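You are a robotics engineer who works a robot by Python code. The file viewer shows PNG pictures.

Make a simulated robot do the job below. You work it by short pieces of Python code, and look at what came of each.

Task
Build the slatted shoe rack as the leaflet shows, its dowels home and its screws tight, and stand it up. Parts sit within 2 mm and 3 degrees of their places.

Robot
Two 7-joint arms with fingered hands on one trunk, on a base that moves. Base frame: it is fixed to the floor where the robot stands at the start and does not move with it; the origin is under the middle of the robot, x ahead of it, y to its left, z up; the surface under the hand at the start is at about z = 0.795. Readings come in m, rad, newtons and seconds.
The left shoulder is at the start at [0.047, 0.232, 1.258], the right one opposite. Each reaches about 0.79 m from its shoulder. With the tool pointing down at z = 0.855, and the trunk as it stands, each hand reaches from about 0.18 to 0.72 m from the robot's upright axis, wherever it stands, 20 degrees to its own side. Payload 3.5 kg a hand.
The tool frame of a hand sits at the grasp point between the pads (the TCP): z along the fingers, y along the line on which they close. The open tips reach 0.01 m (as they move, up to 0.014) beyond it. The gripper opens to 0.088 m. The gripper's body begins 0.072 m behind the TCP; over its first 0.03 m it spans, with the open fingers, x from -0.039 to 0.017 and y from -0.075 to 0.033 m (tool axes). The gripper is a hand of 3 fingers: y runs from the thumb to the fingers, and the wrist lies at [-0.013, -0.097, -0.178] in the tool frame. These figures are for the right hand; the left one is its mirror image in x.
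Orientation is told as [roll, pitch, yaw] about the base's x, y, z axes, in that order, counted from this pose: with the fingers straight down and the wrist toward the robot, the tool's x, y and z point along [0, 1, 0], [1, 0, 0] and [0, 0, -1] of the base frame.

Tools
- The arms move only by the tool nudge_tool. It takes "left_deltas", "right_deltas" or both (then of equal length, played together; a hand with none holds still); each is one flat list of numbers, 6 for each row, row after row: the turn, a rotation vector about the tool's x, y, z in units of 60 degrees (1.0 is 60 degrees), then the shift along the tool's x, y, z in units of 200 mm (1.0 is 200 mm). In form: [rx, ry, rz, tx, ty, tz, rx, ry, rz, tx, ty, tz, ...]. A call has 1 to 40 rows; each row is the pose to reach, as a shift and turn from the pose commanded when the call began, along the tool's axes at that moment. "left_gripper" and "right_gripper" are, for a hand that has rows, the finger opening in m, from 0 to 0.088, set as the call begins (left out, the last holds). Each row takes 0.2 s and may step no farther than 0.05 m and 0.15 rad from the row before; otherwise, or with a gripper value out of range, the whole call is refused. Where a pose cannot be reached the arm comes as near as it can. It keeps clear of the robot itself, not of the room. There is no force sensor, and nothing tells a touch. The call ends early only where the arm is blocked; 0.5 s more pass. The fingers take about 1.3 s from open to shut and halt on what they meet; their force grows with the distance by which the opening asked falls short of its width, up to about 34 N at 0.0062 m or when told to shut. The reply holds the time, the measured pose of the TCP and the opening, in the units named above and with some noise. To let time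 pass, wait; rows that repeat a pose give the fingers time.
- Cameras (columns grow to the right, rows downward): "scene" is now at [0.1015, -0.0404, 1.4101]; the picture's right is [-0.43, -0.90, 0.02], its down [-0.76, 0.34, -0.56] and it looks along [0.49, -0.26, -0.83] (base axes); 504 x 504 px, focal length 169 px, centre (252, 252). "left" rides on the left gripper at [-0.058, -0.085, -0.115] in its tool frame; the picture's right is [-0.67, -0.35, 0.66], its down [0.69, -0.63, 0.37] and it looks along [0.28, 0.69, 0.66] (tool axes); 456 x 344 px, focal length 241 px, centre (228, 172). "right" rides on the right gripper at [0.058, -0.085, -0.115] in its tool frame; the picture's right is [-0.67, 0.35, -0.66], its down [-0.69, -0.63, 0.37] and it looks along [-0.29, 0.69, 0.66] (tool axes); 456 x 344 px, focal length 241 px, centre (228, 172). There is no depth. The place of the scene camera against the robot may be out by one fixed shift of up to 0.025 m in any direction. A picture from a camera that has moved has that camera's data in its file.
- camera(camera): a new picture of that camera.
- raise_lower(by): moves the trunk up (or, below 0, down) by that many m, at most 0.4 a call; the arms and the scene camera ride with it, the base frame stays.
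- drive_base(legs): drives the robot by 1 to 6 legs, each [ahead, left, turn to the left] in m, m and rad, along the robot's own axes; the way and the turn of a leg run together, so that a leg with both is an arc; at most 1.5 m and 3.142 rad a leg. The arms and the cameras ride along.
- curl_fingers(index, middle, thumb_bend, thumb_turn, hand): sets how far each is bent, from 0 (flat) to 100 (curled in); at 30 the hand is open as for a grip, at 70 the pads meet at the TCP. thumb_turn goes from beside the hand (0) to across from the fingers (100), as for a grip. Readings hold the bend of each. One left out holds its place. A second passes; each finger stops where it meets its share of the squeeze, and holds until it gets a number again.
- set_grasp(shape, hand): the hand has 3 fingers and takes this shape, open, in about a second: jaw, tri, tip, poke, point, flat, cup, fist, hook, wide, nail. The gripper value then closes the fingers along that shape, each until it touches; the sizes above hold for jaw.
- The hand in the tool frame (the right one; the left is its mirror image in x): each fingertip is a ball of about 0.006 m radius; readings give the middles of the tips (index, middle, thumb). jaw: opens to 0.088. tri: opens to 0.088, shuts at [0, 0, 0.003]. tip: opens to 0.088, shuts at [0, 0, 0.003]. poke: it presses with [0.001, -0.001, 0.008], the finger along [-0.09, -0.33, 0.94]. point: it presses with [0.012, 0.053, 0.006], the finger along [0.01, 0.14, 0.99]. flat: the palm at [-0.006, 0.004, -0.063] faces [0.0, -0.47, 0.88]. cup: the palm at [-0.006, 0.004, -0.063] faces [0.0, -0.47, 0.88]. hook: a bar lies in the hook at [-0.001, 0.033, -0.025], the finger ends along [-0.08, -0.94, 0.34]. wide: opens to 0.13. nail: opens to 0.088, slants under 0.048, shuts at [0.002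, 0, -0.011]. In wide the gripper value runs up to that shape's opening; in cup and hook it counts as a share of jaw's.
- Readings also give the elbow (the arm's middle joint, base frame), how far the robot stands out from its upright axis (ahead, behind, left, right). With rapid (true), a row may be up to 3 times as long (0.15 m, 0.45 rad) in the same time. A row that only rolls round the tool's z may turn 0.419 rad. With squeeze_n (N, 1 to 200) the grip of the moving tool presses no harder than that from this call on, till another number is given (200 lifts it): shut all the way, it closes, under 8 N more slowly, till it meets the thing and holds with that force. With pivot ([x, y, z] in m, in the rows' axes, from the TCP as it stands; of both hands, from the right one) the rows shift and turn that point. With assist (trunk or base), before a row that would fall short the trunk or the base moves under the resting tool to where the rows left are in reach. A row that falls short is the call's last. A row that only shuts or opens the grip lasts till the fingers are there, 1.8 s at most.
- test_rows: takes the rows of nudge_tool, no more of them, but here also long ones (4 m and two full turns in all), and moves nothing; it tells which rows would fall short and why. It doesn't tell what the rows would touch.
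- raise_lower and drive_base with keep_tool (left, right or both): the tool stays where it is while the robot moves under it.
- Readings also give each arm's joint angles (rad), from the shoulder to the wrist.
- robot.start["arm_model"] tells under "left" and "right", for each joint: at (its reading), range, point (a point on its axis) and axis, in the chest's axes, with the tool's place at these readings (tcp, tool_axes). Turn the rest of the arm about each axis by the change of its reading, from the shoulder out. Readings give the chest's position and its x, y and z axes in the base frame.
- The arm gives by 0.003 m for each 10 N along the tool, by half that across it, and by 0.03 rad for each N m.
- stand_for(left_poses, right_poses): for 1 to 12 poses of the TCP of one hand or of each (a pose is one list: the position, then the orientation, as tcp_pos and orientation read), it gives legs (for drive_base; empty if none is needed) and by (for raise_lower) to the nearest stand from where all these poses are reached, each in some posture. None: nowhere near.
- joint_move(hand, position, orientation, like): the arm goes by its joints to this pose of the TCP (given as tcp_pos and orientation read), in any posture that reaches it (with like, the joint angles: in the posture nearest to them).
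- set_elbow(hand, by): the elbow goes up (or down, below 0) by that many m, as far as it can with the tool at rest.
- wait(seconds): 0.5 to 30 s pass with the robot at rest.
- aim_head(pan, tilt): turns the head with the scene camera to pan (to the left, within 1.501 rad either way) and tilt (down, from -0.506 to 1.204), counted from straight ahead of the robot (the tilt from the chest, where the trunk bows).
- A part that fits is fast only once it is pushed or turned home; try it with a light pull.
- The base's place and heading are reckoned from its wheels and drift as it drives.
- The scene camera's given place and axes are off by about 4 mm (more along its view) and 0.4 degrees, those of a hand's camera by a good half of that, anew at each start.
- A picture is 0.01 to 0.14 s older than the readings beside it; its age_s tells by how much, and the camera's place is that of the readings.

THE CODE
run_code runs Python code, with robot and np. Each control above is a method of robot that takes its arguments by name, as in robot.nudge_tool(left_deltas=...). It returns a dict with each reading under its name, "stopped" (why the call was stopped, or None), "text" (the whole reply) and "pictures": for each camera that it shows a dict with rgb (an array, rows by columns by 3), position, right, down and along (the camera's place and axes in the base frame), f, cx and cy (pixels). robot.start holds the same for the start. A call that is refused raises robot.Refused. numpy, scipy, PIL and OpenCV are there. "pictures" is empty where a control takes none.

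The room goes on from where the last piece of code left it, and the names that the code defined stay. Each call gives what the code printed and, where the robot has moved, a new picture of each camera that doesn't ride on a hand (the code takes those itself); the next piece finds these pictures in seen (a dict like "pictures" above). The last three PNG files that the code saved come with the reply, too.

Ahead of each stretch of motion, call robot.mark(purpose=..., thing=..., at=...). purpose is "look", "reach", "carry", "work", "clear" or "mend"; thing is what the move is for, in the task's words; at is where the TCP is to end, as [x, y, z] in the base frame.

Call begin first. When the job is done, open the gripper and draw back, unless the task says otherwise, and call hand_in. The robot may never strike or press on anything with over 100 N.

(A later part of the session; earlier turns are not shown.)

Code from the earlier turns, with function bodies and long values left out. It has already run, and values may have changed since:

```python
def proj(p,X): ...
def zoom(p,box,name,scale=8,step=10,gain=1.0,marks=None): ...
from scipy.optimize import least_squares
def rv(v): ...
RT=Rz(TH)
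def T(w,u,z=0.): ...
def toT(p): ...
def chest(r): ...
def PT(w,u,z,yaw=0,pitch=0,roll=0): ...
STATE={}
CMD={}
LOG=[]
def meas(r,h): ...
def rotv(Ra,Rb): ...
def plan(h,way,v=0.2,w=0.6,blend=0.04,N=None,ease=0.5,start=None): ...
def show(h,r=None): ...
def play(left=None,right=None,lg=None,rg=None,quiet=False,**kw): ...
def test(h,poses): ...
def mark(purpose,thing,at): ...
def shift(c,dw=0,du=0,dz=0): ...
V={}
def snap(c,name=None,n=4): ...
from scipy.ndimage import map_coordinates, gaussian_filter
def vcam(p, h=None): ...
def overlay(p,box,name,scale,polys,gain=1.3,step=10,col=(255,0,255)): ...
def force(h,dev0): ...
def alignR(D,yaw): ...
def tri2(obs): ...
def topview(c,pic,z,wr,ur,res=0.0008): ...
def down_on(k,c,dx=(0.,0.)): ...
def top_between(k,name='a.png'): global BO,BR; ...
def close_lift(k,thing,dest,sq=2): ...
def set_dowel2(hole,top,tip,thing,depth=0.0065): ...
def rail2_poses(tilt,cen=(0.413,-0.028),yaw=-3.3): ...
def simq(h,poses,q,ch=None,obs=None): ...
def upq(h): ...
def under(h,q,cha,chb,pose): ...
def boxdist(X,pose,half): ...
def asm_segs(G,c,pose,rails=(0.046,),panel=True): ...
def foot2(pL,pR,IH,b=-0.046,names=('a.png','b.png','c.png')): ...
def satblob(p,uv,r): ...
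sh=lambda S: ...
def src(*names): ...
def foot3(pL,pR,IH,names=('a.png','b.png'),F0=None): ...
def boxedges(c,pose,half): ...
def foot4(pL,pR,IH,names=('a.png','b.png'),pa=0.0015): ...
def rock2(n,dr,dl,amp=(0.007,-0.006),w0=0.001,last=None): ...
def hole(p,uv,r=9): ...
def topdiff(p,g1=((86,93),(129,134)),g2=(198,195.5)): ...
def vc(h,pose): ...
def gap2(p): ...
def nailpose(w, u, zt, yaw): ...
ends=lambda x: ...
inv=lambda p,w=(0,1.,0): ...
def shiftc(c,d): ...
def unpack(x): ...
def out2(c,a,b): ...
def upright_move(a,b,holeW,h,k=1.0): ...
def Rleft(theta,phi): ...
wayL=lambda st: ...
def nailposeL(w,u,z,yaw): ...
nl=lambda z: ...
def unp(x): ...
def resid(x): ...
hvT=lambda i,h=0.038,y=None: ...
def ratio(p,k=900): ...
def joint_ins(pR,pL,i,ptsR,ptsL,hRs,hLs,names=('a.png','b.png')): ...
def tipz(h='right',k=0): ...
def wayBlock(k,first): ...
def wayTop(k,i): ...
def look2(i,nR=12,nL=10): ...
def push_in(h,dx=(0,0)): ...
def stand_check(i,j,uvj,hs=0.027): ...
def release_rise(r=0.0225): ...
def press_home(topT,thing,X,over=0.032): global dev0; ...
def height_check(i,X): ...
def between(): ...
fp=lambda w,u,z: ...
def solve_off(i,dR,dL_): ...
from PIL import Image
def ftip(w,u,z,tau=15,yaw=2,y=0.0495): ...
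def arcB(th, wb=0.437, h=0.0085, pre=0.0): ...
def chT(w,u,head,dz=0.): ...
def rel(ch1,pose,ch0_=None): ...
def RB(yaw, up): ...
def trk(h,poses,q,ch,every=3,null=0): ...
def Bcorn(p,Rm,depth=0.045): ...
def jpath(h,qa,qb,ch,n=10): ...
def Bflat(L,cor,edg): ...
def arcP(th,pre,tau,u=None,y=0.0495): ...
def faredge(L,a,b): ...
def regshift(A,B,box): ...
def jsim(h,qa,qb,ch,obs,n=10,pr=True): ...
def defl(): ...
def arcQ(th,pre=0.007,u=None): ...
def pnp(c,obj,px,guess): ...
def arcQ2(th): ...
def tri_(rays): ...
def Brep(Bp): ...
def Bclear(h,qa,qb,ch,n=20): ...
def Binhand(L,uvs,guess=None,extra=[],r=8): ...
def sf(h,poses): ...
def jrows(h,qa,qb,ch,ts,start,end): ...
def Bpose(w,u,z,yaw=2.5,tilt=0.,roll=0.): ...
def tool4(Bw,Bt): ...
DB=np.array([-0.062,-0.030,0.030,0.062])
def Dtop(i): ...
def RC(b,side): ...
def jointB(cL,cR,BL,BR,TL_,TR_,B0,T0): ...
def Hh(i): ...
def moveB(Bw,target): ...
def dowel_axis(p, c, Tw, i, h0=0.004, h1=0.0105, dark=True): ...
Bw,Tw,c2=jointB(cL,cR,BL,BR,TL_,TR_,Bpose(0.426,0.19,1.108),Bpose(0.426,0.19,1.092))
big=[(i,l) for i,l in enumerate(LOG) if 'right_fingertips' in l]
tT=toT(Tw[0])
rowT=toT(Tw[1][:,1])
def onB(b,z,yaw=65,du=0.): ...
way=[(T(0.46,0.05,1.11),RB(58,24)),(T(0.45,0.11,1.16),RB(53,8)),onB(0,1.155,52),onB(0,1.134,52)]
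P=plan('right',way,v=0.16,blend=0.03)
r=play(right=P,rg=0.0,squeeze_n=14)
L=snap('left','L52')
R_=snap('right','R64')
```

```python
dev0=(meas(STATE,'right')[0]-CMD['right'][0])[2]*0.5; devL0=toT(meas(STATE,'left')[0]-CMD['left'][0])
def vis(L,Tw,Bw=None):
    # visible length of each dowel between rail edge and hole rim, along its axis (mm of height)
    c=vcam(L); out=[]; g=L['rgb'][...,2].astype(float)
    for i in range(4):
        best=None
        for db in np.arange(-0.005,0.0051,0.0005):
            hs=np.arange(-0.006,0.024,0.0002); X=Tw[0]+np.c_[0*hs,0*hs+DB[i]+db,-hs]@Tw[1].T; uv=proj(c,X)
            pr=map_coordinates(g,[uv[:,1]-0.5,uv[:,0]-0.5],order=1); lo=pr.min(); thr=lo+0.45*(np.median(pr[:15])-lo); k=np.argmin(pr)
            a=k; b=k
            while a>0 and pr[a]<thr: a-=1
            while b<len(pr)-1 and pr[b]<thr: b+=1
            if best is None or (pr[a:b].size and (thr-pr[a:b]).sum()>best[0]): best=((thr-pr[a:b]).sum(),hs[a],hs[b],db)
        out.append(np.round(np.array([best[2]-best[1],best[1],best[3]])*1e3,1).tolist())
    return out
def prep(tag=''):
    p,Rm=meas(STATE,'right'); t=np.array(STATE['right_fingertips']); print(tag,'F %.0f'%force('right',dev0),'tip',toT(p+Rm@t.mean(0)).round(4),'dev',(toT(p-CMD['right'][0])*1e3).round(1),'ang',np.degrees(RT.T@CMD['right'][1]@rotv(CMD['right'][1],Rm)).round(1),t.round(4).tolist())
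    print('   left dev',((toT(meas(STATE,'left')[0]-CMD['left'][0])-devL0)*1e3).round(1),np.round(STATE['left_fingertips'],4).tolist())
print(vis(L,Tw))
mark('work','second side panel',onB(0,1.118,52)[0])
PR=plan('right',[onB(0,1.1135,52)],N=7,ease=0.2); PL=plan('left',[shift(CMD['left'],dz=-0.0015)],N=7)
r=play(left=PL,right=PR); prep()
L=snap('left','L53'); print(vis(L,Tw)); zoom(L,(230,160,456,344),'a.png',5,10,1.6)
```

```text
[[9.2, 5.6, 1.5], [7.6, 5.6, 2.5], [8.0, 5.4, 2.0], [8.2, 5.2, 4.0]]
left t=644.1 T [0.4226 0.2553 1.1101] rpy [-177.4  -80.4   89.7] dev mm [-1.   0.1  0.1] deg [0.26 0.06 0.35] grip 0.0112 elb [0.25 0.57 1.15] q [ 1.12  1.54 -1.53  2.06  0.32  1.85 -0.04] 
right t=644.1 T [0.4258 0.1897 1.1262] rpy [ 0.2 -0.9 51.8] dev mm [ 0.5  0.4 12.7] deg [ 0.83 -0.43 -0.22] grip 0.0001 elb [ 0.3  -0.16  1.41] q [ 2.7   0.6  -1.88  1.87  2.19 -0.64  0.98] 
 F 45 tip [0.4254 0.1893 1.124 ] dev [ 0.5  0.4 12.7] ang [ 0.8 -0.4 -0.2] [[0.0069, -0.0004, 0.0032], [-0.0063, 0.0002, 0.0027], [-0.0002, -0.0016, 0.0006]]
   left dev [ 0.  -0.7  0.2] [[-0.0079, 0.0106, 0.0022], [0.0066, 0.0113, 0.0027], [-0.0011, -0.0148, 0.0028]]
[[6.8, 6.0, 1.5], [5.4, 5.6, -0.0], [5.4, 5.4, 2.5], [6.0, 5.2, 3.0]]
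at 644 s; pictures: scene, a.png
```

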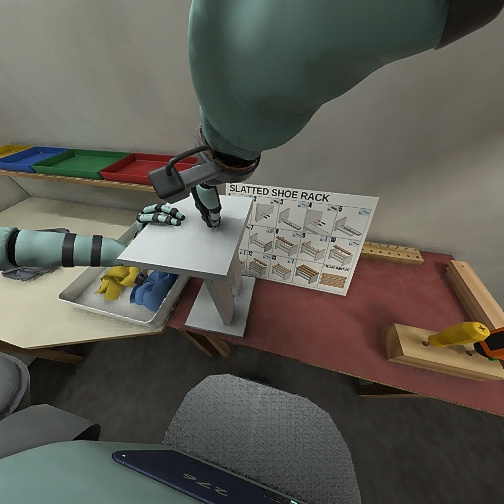

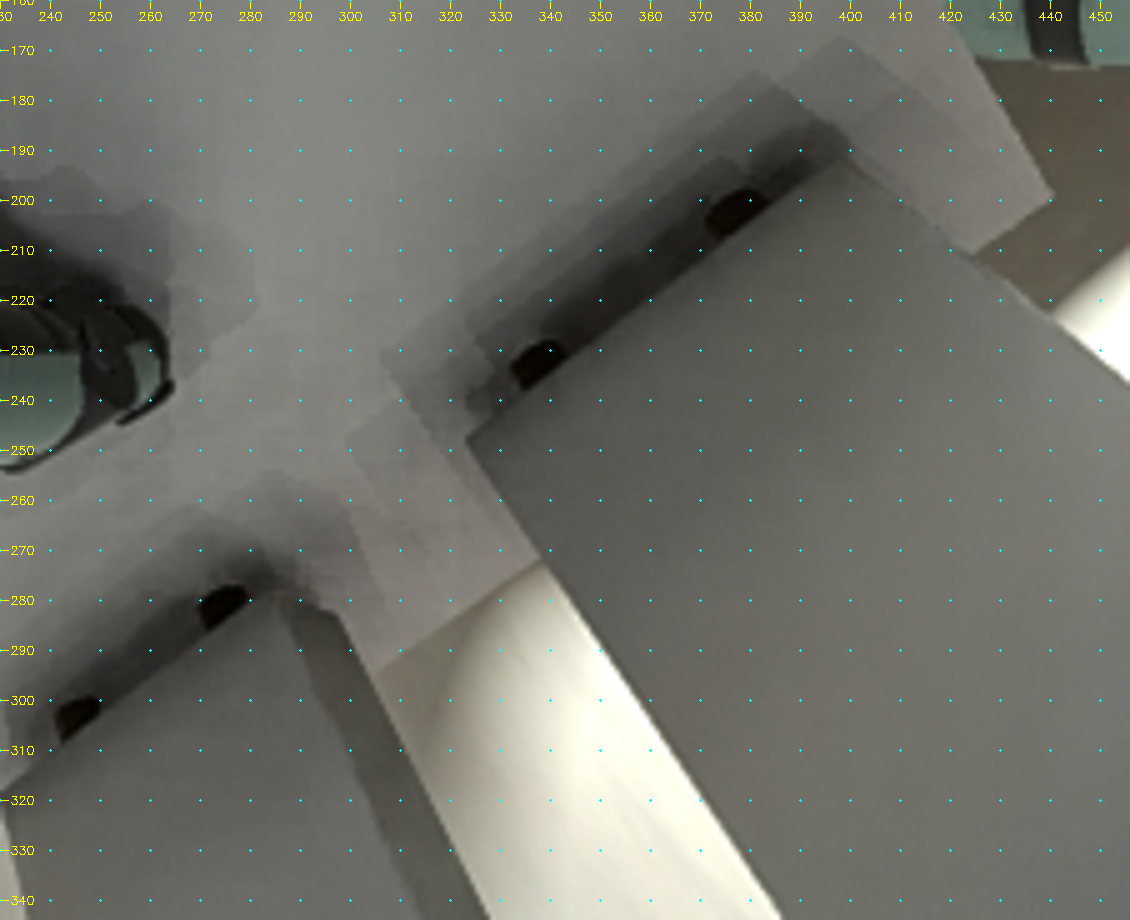

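```python
PR=plan('right',[onB(0,1.108,52)],N=5,ease=0.2); PL=plan('left',[shift(CMD['left'],dz=-0.0012)],N=5)
r=play(left=PL,right=PR); prep()
L=snap('left','L54'); print(vis(L,Tw)); zoom(L,(230,160,456,344),'a.png',5,10,1.6)
```

```text
left t=645.2 T [0.4221 0.2552 1.1097] rpy [-177.6  -80.4   89.9] dev mm [-1.5 -0.1  0.9] deg [0.32 0.02 0.35] grip 0.0112 elb [0.25 0.57 1.15] q [ 1.12  1.54 -1.53  2.06  0.32  1.85 -0.04] 
right t=645.2 T [0.4258 0.1905 1.1256] rpy [ 0.5 -1.  52. ] dev mm [ 0.4  1.2 17.6] deg [ 1.09 -0.27 -0.05] grip 0.0001 elb [ 0.3  -0.16  1.41] q [ 2.7   0.6  -1.88  1.87  2.18 -0.63  0.98] 
 F 61 tip [0.4253 0.1902 1.1234] dev [ 0.4  1.2 17.6] ang [ 1.1 -0.3 -0. ] [[0.0069, -0.0004, 0.0032], [-0.0063, 0.0002, 0.0027], [-0.0002, -0.0016, 0.0006]]
   left dev [-0.5 -0.9  1. ] [[-0.0079, 0.0106, 0.0022], [0.0066, 0.0113, 0.0027], [-0.0011, -0.0148, 0.0028]]
[[5.8, 6.2, 1.0], [4.2, 6.2, 1.0], [4.4, 5.8, 1.5], [4.6, 5.8, 1.0]]
at 645 s; pictures: scene, a.png
```

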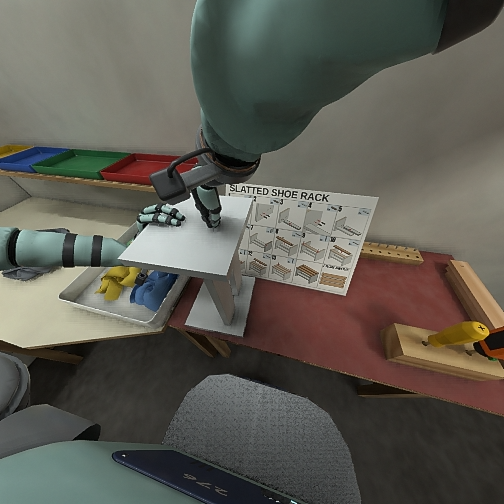

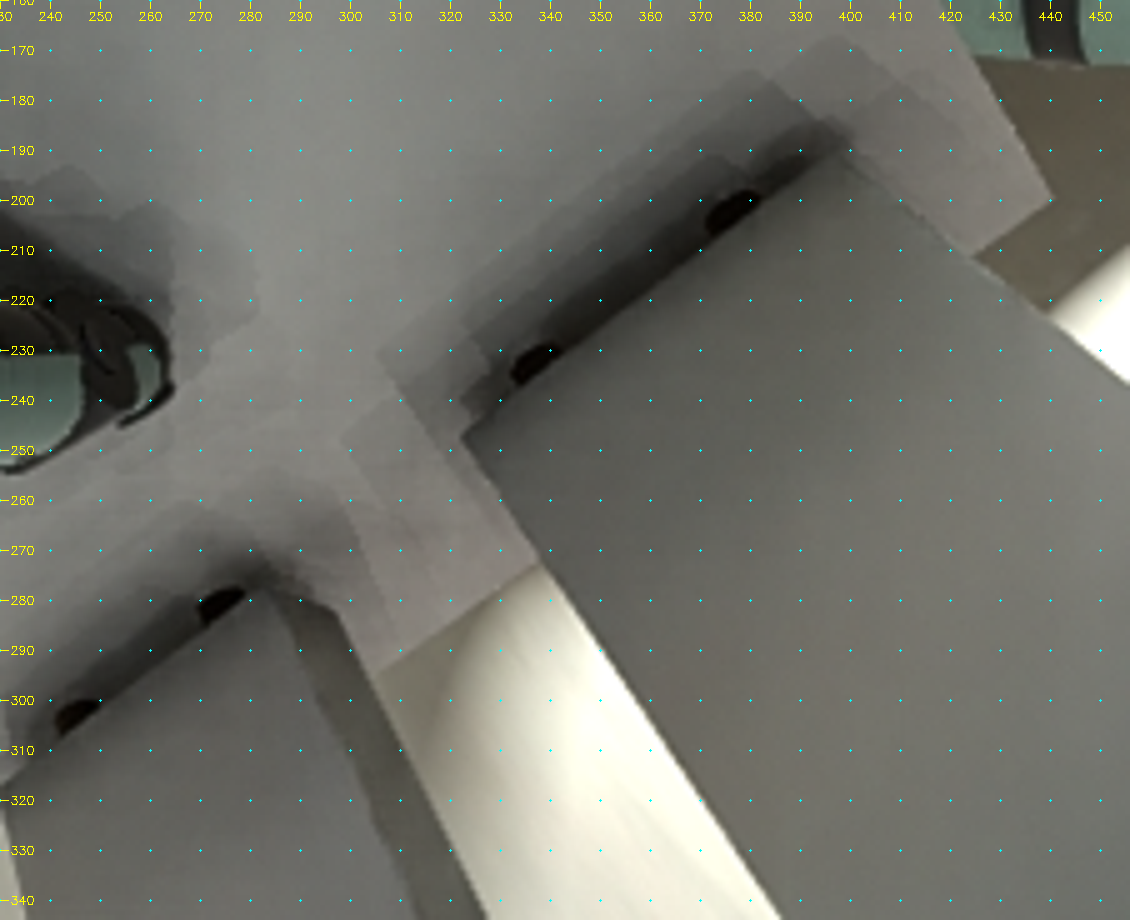

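```python
def hop(b,zc,zp,N=6,ldz=0.,up=0.006):
    c0=CMD['right']; z0=toT(meas(STATE,'right')[0])[2]; b0=(toT(c0[0])[0]-tT[0])/rowT[0]
    P=plan('right',[onB(b0,z0+up,52),onB(b,zc+up,52),onB(b,zc,52)],v=0.12,blend=0.004)
    P2=plan('right',[onB(b,zp,52)],N=N,ease=0.2,start=P[-1])
    PL=[CMD['left']]*len(P)+plan('left',[shift(CMD['left'],dz=ldz)],N=N)
    return play(left=PL,right=P+P2,quiet=True)
r=hop(-0.080,1.124,1.1045,ldz=0.); prep()
L=snap('left','L55'); print(vis(L,Tw)); zoom(L,(230,160,456,344),'a.png',5,10,1.6)
R_=snap('right','R65'); zoom(R_,(0,0,456,344),'b.png',2,50,1.0)
```

```text
F 65 tip [0.3433 0.1848 1.1213] dev [-1.5 -0.3 18.9] ang [ 1.  -0.3  0. ] [[0.0069, -0.0004, 0.0032], [-0.0075, -0.0006, 0.0018], [-0.0002, -0.0032, 0.0012]]
   left dev [-0.9 -0.7  0.5] [[-0.0079, 0.0106, 0.0022], [0.0066, 0.0113, 0.0027], [-0.0011, -0.0148, 0.0028]]
[[5.8, 6.0, 4.0], [6.8, 4.8, 5.0], [4.2, 6.0, 2.0], [4.2, 6.2, 1.0]]
at 648 s; pictures: scene, a.png, b.png
```

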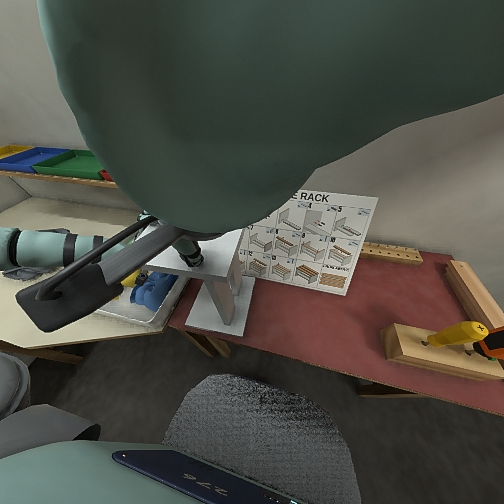

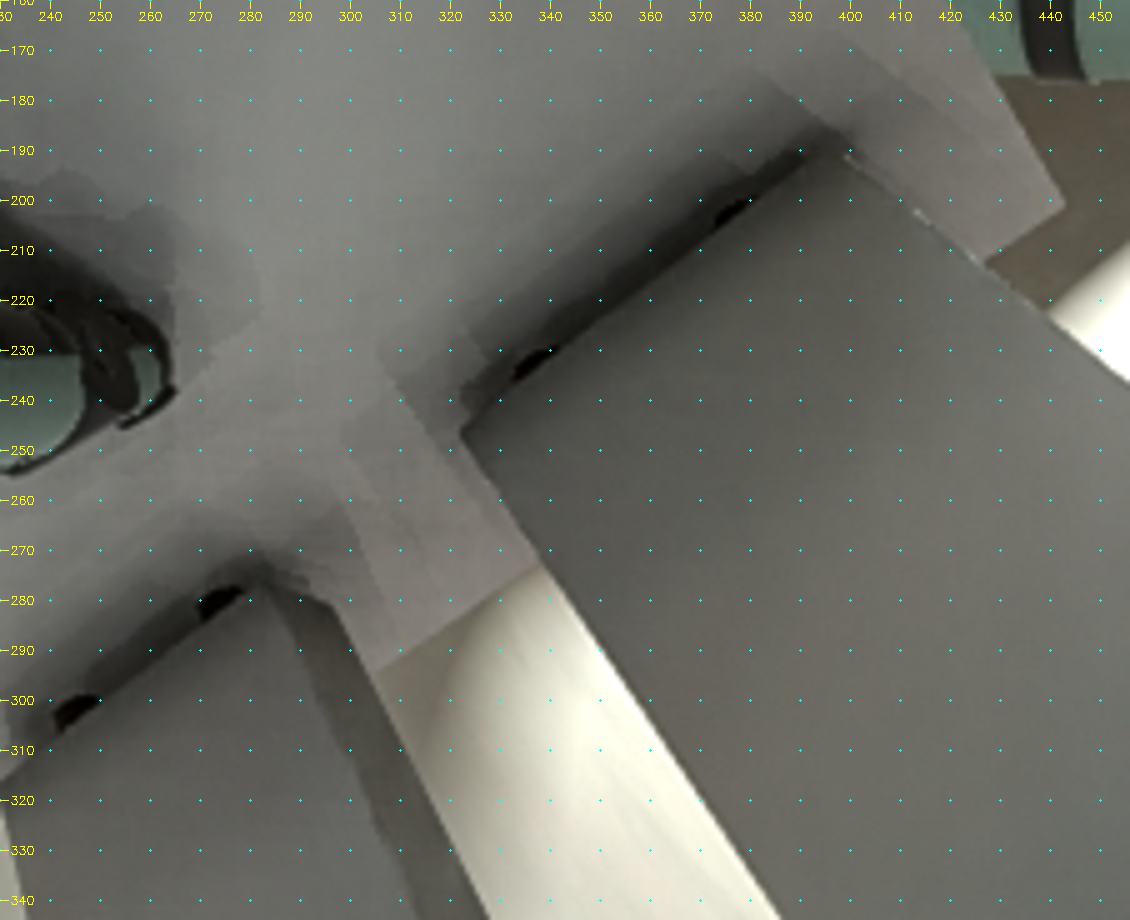

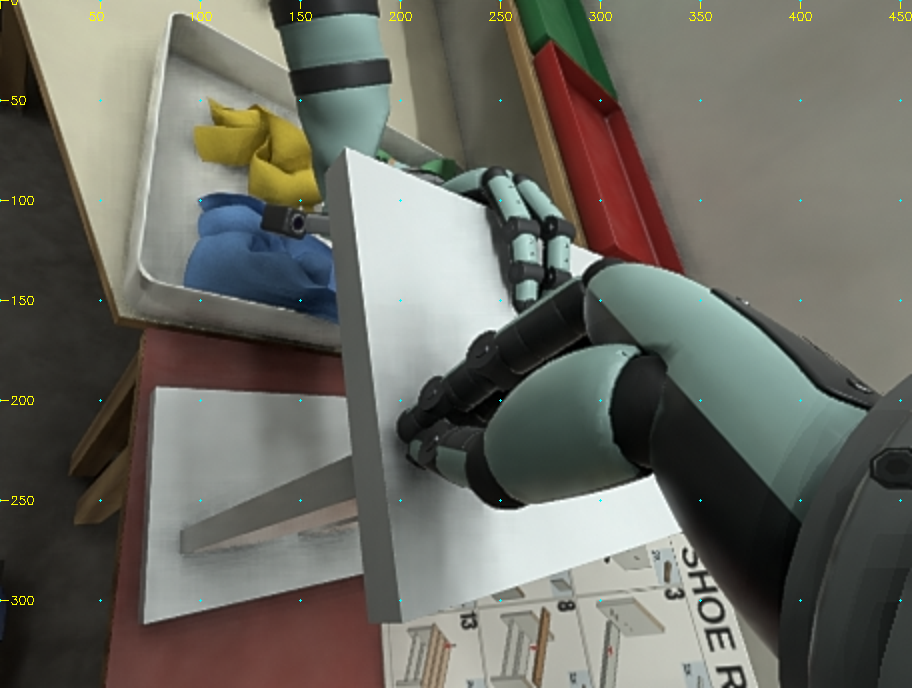

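```python
r=hop(0.082,1.1255,1.103,ldz=-0.002); prep()
L=snap('left','L56'); print(vis(L,Tw)); zoom(L,(230,160,456,344),'a.png',5,10,1.6)
R_=snap('right','R66'); zoom(R_,(0,0,456,344),'b.png',2,50,1.0)
```

```text
F 61 tip [0.507  0.1918 1.1183] dev [ 0.3 -0.5 17.8] ang [ 1.1 -0.5 -0.2] [[0.0069, -0.0004, 0.0032], [-0.0068, 0.0002, 0.0028], [0.0009, -0.0016, 0.0016]]
   left dev [1.3 0.8 1.3] [[-0.0079, 0.0106, 0.0022], [0.0069, 0.0093, 0.003], [-0.0011, -0.0148, 0.0028]]
[[6.2, 7.2, -3.0], [7.2, 6.0, -2.0], [5.4, 6.4, -0.0], [7.2, 4.2, -3.0]]
at 652 s; pictures: scene, a.png, b.png
```

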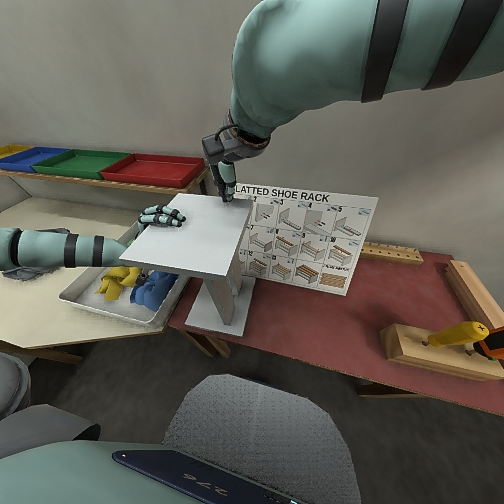

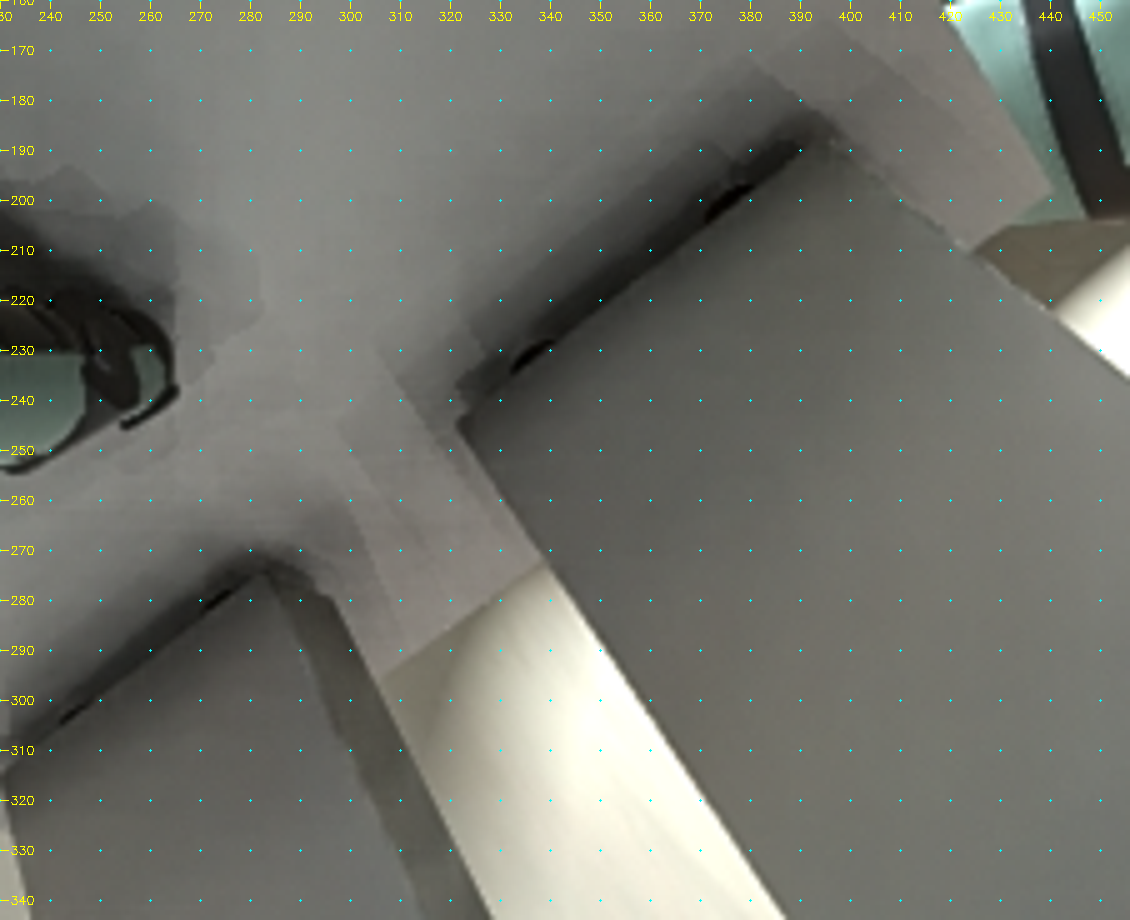

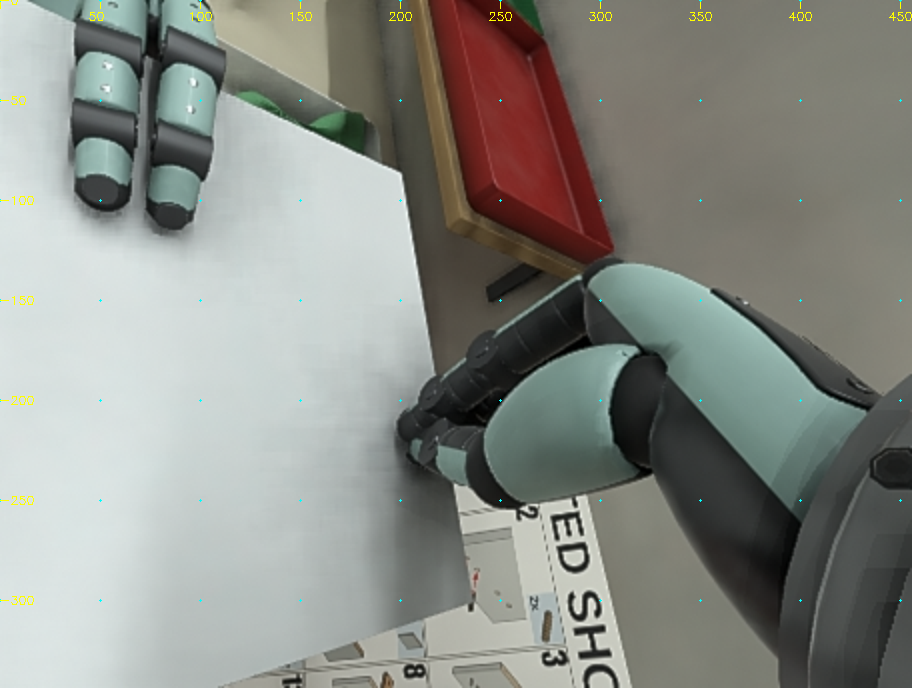

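```python
PR=plan('right',[onB(0.082,1.1005,52)],N=3,ease=0.2); r=play(right=PR+[PR[-1]],quiet=True); prep('far')
r=hop(-0.082,1.1235,1.1005,ldz=-0.0015); prep('near')
L=snap('left','L57'); zoom(L,(230,160,456,344),'a.png',5,10,1.6)
R_=snap('right','R67'); zoom(R_,(0,0,456,344),'b.png',2,50,1.0)
```

```text
far F 69 tip [0.507  0.1918 1.1181] dev [ 0.3 -0.5 20.1] ang [ 1.3 -0.6 -0.2] [[0.0069, -0.0004, 0.0032], [-0.0068, 0.0002, 0.0028], [0.0009, -0.0016, 0.0016]]
   left dev [1.4 0.9 1.2] [[-0.0079, 0.0106, 0.0022], [0.0069, 0.0093, 0.003], [-0.0011, -0.0148, 0.0028]]
clock: 656.4
left_tcp_pos: [0.4803, 0.1213, 1.1061]
left_orientation: [-3.097, -1.4, 1.269]
left_grip_width: 0.0106
left_shape: tri
left_bend: [65.0, 65.0, 64.0, 100.0]
left_fingertips: [[-0.0084, 0.0107, 0.0029], [0.0067, 0.0115, 0.0033], [-0.0018, -0.0145, 0.0033]]
left_joint angles: [1.112, 1.529, -1.527, 2.053, 0.307, 1.857, -0.044]
left_elbow: [0.4092, 0.4721, 1.1477]
right_tcp_pos: [0.3834, 0.0771, 1.1217]
right_orientation: [0.009, -0.017, 0.61]
right_grip_width: 0.0001
right_shape: tri
right_bend: [71.0, 72.0, 73.0, 100.0]
right_fingertips: [[0.0074, 0.001, 0.0028], [-0.0068, 0.0002, 0.0028], [0.0008, -0.0023, 0.0017]]
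right_joint angles: [2.649, 0.646, -1.623, 2.094, 1.948, -0.843, 1.456]
right_elbow: [0.2403, -0.2523, 1.4078]
left joints allow a turn about the tool's z of: [3.84, -1.745]
right joints allow a turn about the tool's z of: [0.175, -1.745]
trunk travel left (down, up): [-0.214, 0.24]
robot x, y, heading: [0.0665, 0.0402, -0.306]
stands out: [0.424, 0.265, 0.592, 0.296]
chest position: [0.0886, 0.0352, 1.1354]
chest axes: [[0.9418, -0.2976, -0.1565], [0.301, 0.9536, -0.002], [0.1498, -0.0452, 0.9877]]
head pan, tilt: [0.25, 0.698]
stopped in row 17 (right hand): the arm was blocked; the commanded pose is now the measured one
Traceback (most recent call last):
  File "code379", line 2, in <module>
    r=hop(-0.082,1.1235,1.1005,ldz=-0.0015); prep('near')
  File "code377", line 6, in hop
    return play(left=PL,right=P+P2,quiet=True)
Stop: stopped in row 17 (right hand): the arm was blocked; the commanded pose is now the measured one
at 656 s; pictures: scene
```

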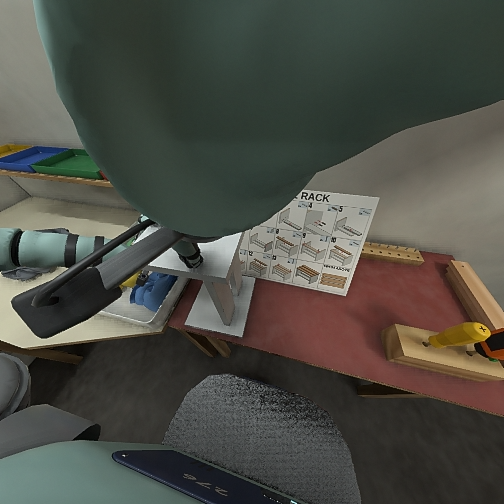

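```python
prep(); show('left'); show('right')
L=snap('left','L57'); zoom(L,(230,160,456,344),'a.png',5,10,1.6)
R_=snap('right','R67'); zoom(R_,(0,0,456,344),'b.png',2,50,1.0)
```

```text
F 2 tip [0.3435 0.1859 1.1193] dev [0. 0. 0.] ang [0. 0. 0.] [[0.0074, 0.001, 0.0028], [-0.0068, 0.0002, 0.0028], [0.0008, -0.0023, 0.0017]]
   left dev [ 1.  -0.8  0.1] [[-0.0084, 0.0107, 0.0029], [0.0067, 0.0115, 0.0033], [-0.0018, -0.0145, 0.0033]]
left t=656.4 T [0.4238 0.2564 1.1061] rpy [-177.4  -80.2   89.7] dev mm [0. 0. 0.] deg [0. 0. 0.] grip 0.0106 elb [0.25 0.57 1.15] q [ 1.11  1.53 -1.53  2.05  0.31  1.86 -0.04] STOP:stopped in row 17 (right hand): the arm was blocked; the commanded pose is now the measured one
right t=656.4 T [0.3441 0.1858 1.1217] rpy [ 0.5 -1.  52. ] dev mm [0. 0. 0.] deg [0. 0. 0.] grip 0.0001 elb [ 0.3  -0.17  1.41] q [ 2.65  0.65 -1.62  2.09  1.95 -0.84  1.46] STOP:stopped in row 17 (right hand): the arm was blocked; the commanded pose is now the measured one
at 656 s; pictures: a.png, b.png
```

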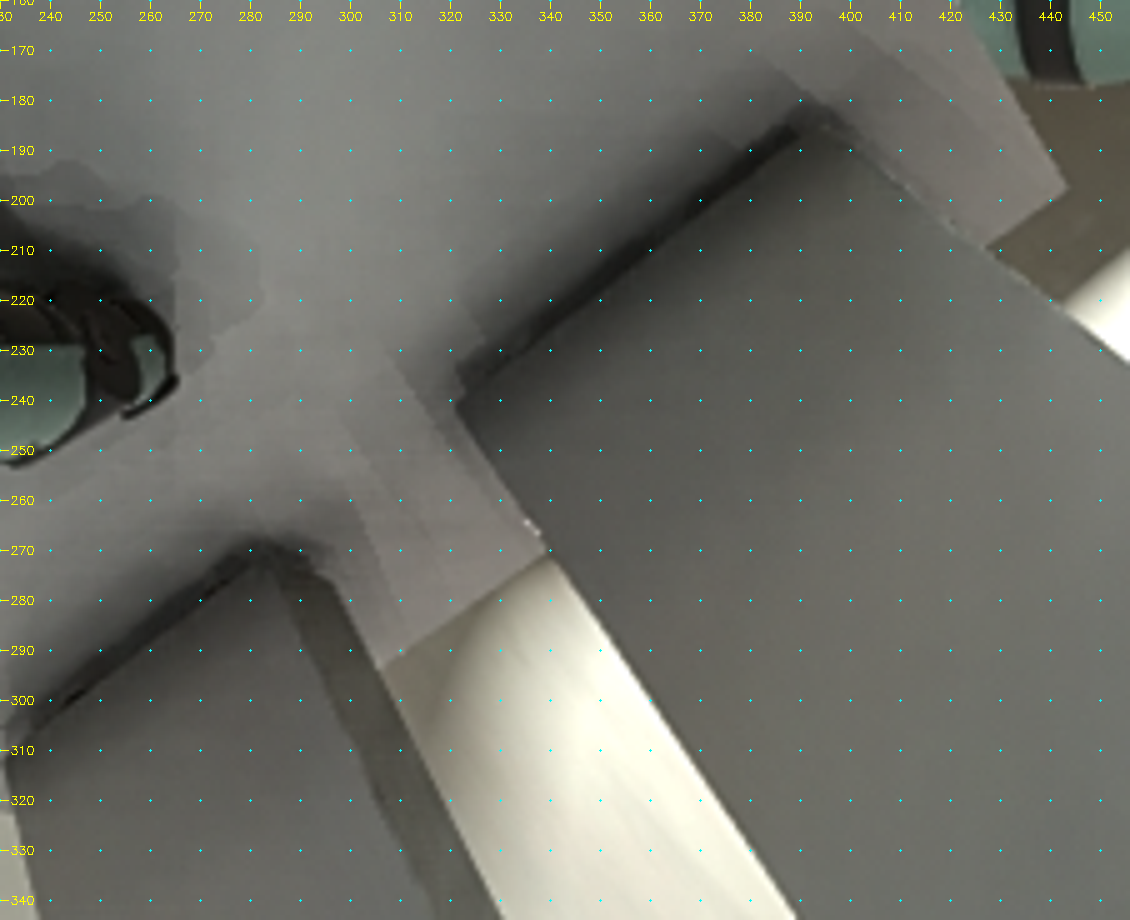

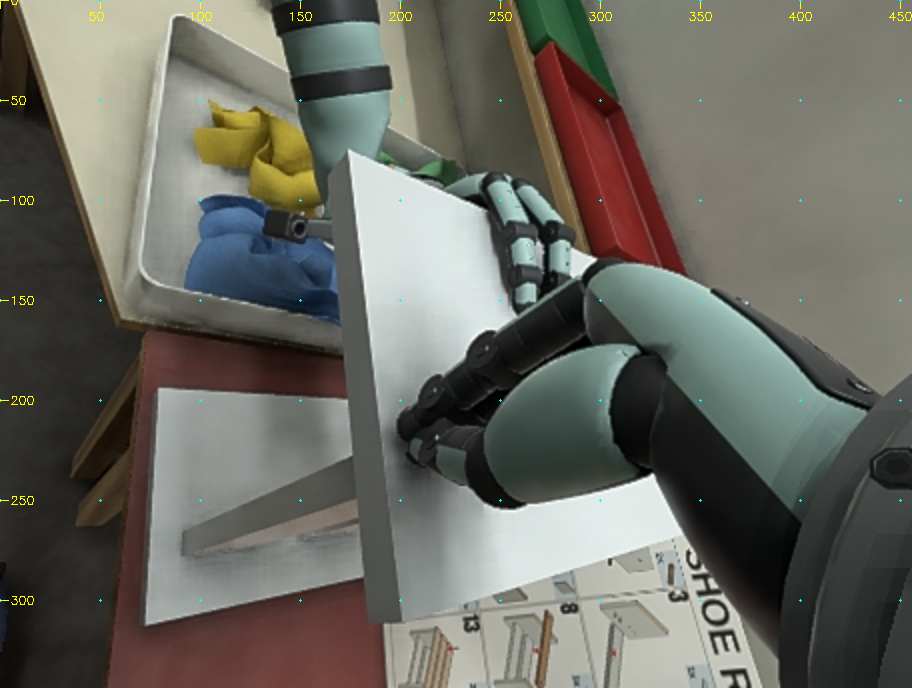

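```python
def subedge(p,a,b,n=12,sr=3.,ch=None):
    g=p['rgb'].mean(2) if ch is None else p['rgb'][...,ch]
    a=np.array(a,float);b=np.array(b,float); d=(b-a)/np.linalg.norm(b-a); nn=np.array([-d[1],d[0]]); s=np.arange(-sr,sr+0.01,0.1); out=[]
    for t in np.linspace(0,1,n):
        m=a+(b-a)*t
        if not(3<m[0]<g.shape[1]-3 and 3<m[1]<g.shape[0]-3): continue
        pr=np.mean([map_coordinates(g,[m[1]+k*d[1]+s*nn[1]-0.5,m[0]+k*d[0]+s*nn[0]-0.5],order=1) for k in(-1.5,-.5,.5,1.5)],0)
        gr=np.abs(np.gradient(gaussian_filter(pr,5)))*10; k=np.argmax(gr)
        if 2<k<len(s)-3 and gr[k]>1.5: out.append(m+s[k]*nn)
    return np.array(out).reshape(-1,2)
def ldist(E,a,b): d=(b-a)/np.linalg.norm(b-a); return (E-a)@np.array([-d[1],d[0]])
A_=np.array
Bsegs=[(A_([-0.0487,-0.093,0]),A_([-0.0487,-0.083,0])),(A_([-0.0487,-0.004,0]),A_([-0.0487,0.026,0])),(A_([-0.045,-0.095,0]),A_([-0.015,-0.095,0])),(A_([0.03,-0.095,0]),A_([0.115,-0.095,0])),
       (A_([0.1213,-0.09,0]),A_([0.1213,-0.02,0])),(A_([0.1213,-0.09,-0.018]),A_([0.1213,-0.03,-0.018])),(A_([0.02,0.095,0]),A_([0.11,0.095,0]))]
Tsegs=[(A_([0.009,-0.070,0]),A_([0.009,-0.022,0])),(A_([0.009,0.022,0]),A_([0.009,0.068,0])),(A_([0.009,-0.017,0.004]),A_([0.009,-0.017,0.07])),(A_([0.009,-0.075,0.018]),A_([0.009,-0.075,0.033])),(A_([-0.009,0.017,0.02]),A_([-0.009,0.017,0.045])),(A_([0.009,0.075,0.004]),A_([0.009,0.075,0.022])),(A_([0.009,0.017,0.008]),A_([0.009,0.017,0.05]))]
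def gapfit(L,Tw,g0,name=None,skip=()):
    c=vcam(L)
    def unp(x):
        Tq=(Tw[0]+x[:3],rv(x[3:6])@Tw[1]); return Tq,(Tq[0]+Tq[1]@A_([x[9],x[10],-x[6]]),Tq[1]@rv([x[7],x[8],x[11]]))
    x=np.zeros(12); x[6]=g0
    for sr in (5,3,2):
        Tq,Bq=unp(x); E=[]
        for k,(segs,Pq) in enumerate(((Bsegs,Bq),(Tsegs,Tq))):
            for j,(a,b) in enumerate(segs):
                if (k,j) in skip: continue
                e=subedge(L,proj(c,Pq[0]+Pq[1]@a),proj(c,Pq[0]+Pq[1]@b),10,sr)
                if len(e)>2: E.append((k,a,b,e))
        def f(x):
            Tq,Bq=unp(x); out=[]
            for k,a,b,e in E: Pq=(Bq,Tq)[k]; out+=list(ldist(e,proj(c,Pq[0]+Pq[1]@a),proj(c,Pq[0]+Pq[1]@b))/0.5)
            return np.r_[out,x[:3]/0.003,x[3:6]/0.01,x[9:11]/0.0002,x[11]/0.002]
        s=least_squares(f,x,loss='soft_l1',x_scale=np.r_[[.001]*3,[.01]*3,.001,.01,.01,.001,.001,.01]); x=s.x
    Tq,Bq=unp(x); gs=[-((Bq[0]+Bq[1]@A_([0,b,0])-Tq[0])@Tq[1][:,2]) for b in(-0.075,0,0.075)]
    print('gap near/mid/far',(A_(gs)*1e3).round(2),'tilt about row %.2f'%np.degrees(x[8]),'sd %.2f'%(np.sqrt(np.linalg.inv(s.jac.T@s.jac)[6,6])*1e3),'rms %.2f'%np.sqrt(np.mean(s.fun**2)),len(E),'tower',toT(Tq[0]).round(4))
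    if name: overlay(L,(150,0,456,344),name,4,[A_([proj(c,Pq[0]+Pq[1]@a),proj(c,Pq[0]+Pq[1]@b)]) for segs,Pq in((Bsegs,Bq),(Tsegs,Tq)) for a,b in segs],1.6,50)
    return Tq,Bq
for k,g0 in(('L50',0.015),('L52',0.010),('L53',0.0076),('L54',0.0065),('L55',0.005),('L56',0.003),('L57',0.002)):
    print(k,end=' '); Tq,Bq=gapfit(V[k],Tw,g0,'a.png' if k=='L57' else None)
```

```text
L50 gap near/mid/far [14.99 15.48 15.97] tilt about row 0.68 sd 0.16 rms 0.77 13 tower [0.4257 0.1902 1.0903]
L52 gap near/mid/far [ 9.69 10.13 10.58] tilt about row -1.18 sd 0.17 rms 0.84 14 tower [0.4257 0.1899 1.0909]
L53 gap near/mid/far [7.32 7.62 7.92] tilt about row -0.48 sd 0.15 rms 0.86 14 tower [0.4257 0.1892 1.0915]
L54 gap near/mid/far [6.26 6.48 6.7 ] tilt about row -0.44 sd 0.15 rms 0.88 14 tower [0.4255 0.1891 1.092 ]
L55 gap near/mid/far [4.16 5.51 6.86] tilt about row -0.38 sd 0.15 rms 0.87 14 tower [0.425  0.1893 1.0921]
L56 gap near/mid/far [1.18 2.5  3.83] tilt about row -2.17 sd 0.18 rms 1.55 13 tower [0.4268 0.1901 1.0923]
L57 gap near/mid/far [2.65 3.46 4.27] tilt about row -0.68 sd 0.17 rms 1.03 14 tower [0.4256 0.19   1.0921]
at 656 s; pictures: a.png
```

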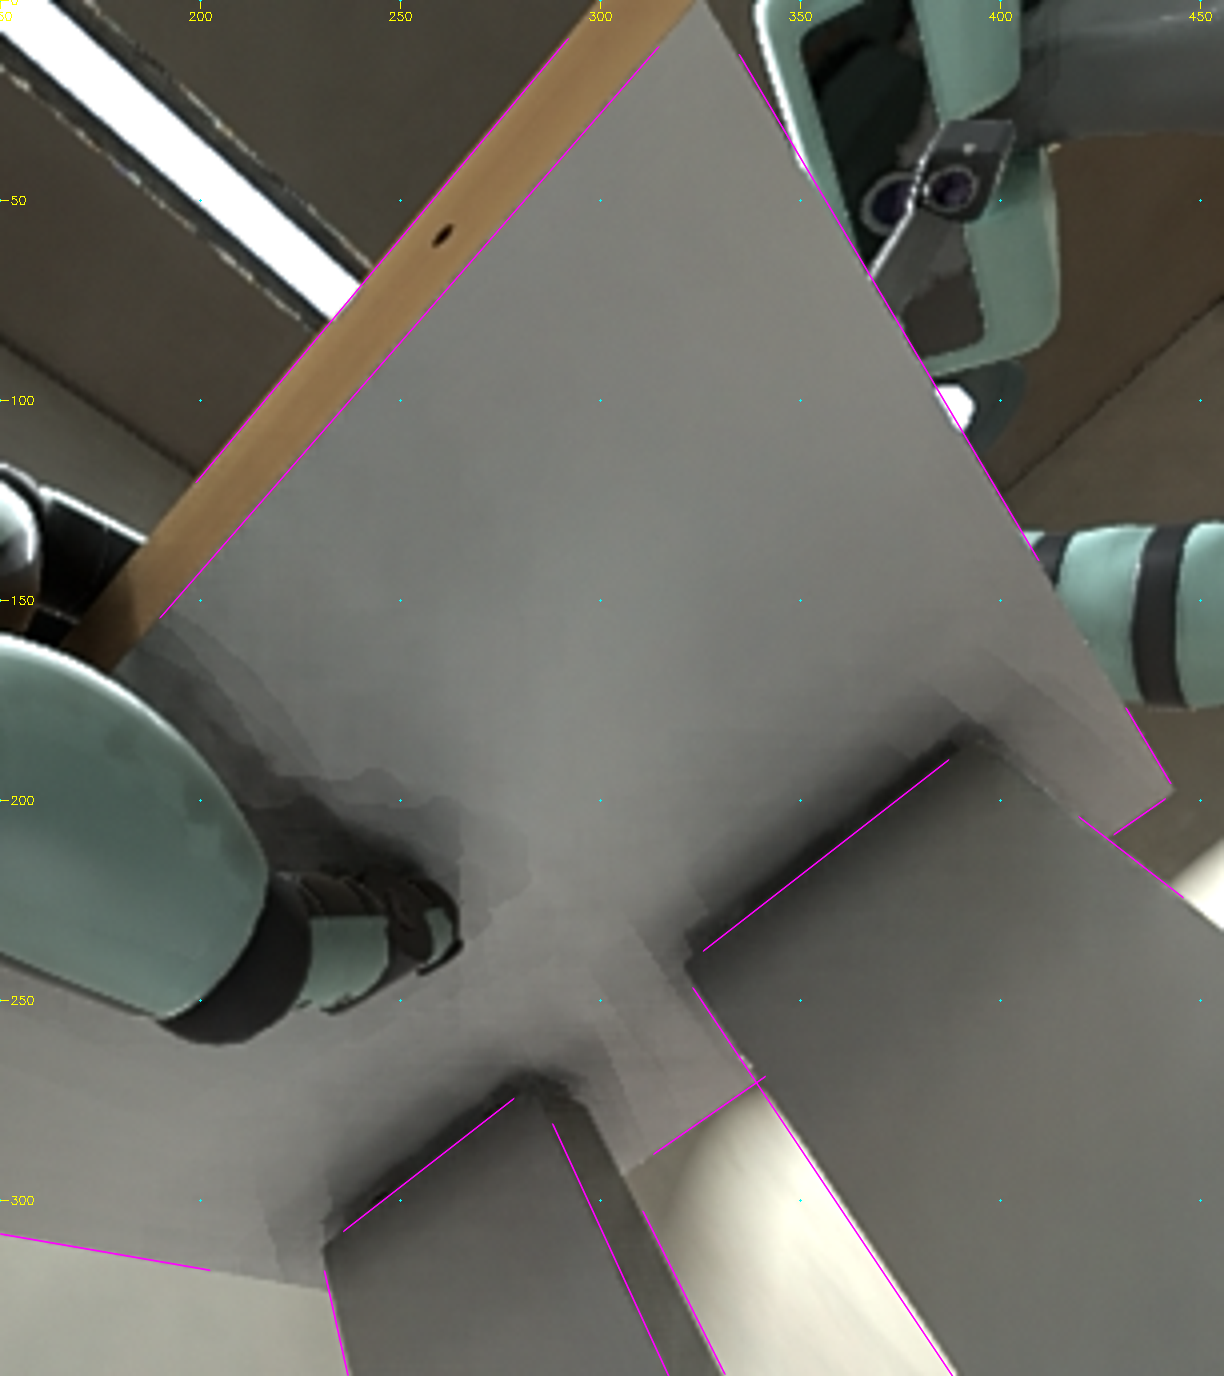

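```python
CMD['left']=CMD['left']; devL0=np.zeros(3)
r=hop(0.084,1.1225,1.1005,ldz=-0.0008); prep('far')
L=snap('left','L58'); zoom(L,(230,160,456,344),'a.png',5,10,1.6); Tq,Bq=gapfit(L,Tw,0.002)
```

```text
far F 73 tip [0.511  0.1938 1.1195] dev [ 2.   1.7 21.3] ang [ 1.  -0.6 -0.2] [[0.0068, 0.0, 0.0032], [-0.0068, 0.0002, 0.0028], [-0.0001, -0.0022, 0.0009]]
   left dev [-0.3 -1.3  1.2] [[-0.0076, 0.0101, 0.003], [0.0082, 0.0111, 0.0026], [-0.0012, -0.0157, 0.0028]]
gap near/mid/far [0.43 1.46 2.49] tilt about row -0.56 sd 0.21 rms 1.46 14 tower [0.4262 0.1895 1.0923]
at 660 s; pictures: scene, a.png
```

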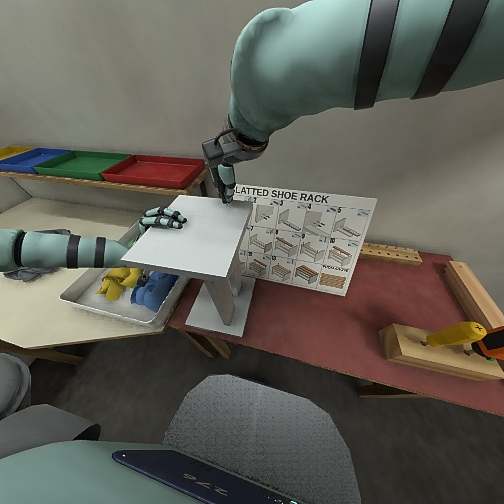

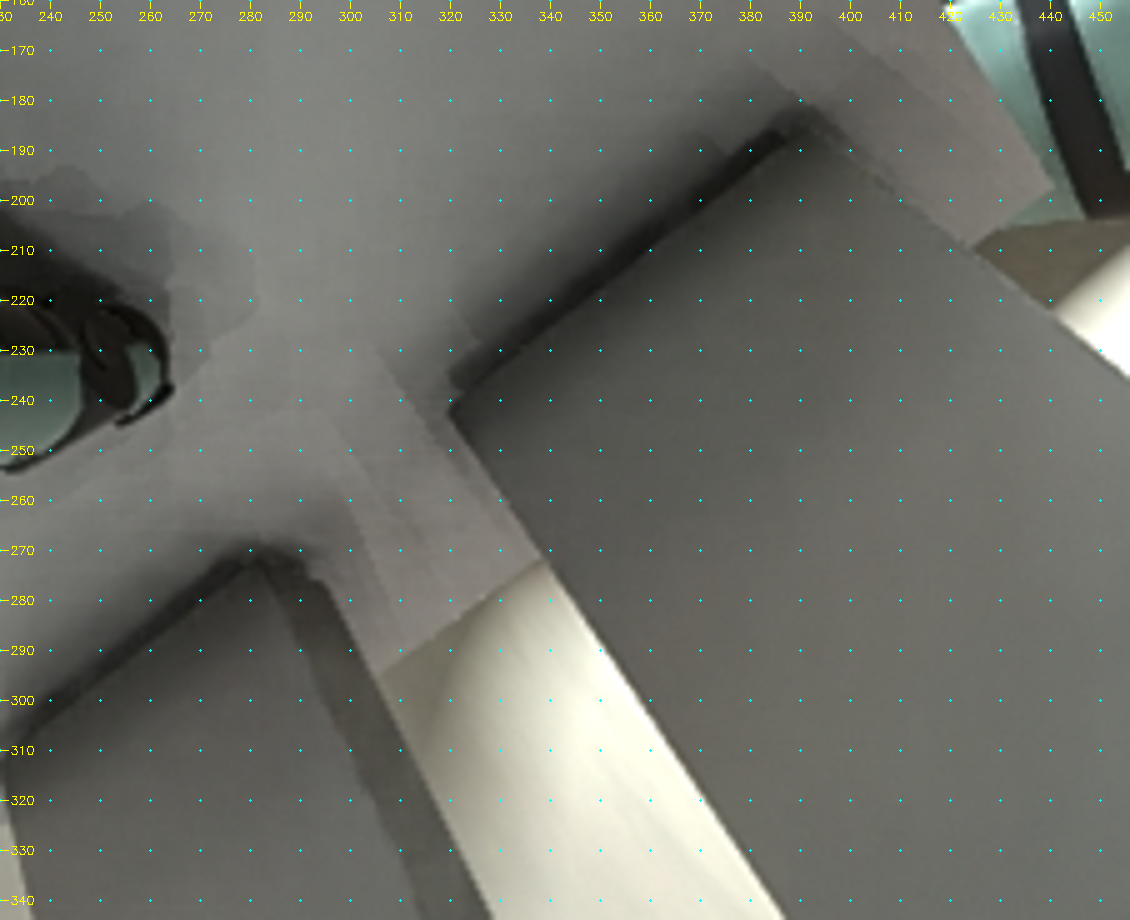

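```python
for k,g0 in(('L52',0.010),('L53',0.0076),('L54',0.0065),('L55',0.005),('L56',0.003),('L57',0.002),('L58',0.002)):
    print(k,end=' '); Tq,Bq=gapfit(V[k],Tw,g0,None,skip=((0,0),(0,2),(0,3),(1,3)))
ims=[zoom(V[k],(220,225,345,325),None,4,200,2.0) for k in('L54','L55','L56','L57','L58')]
ims.append(np.zeros_like(ims[0])); Image.fromarray(np.vstack([np.hstack(ims[:3]),np.hstack(ims[3:])])).save('a.png')
```

```text
L52 gap near/mid/far [ 9.16  9.99 10.83] tilt about row -1.59 sd 0.33 rms 0.95 10 tower [0.4254 0.1904 1.0906]
L53 gap near/mid/far [7.29 7.74 8.2 ] tilt about row -1.39 sd 0.32 rms 0.87 10 tower [0.4253 0.1896 1.0912]
L54 gap near/mid/far [6.2  6.57 6.94] tilt about row -1.01 sd 0.30 rms 0.94 10 tower [0.4252 0.1894 1.0917]
L55 gap near/mid/far [3.18 5.17 7.16] tilt about row -0.80 sd 0.32 rms 1.00 10 tower [0.4246 0.1898 1.0918]
L56 gap near/mid/far [3.33 3.77 4.2 ] tilt about row -2.61 sd 0.42 rms 1.09 9 tower [0.4271 0.1895 1.0925]
L57 gap near/mid/far [2.52 3.57 4.63] tilt about row -1.60 sd 0.30 rms 0.99 10 tower [0.4252 0.1904 1.0917]
L58 gap near/mid/far [2.31 2.74 3.17] tilt about row -1.04 sd 0.29 rms 0.97 10 tower [0.426  0.1894 1.0922]
at 660 s; pictures: a.png
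```

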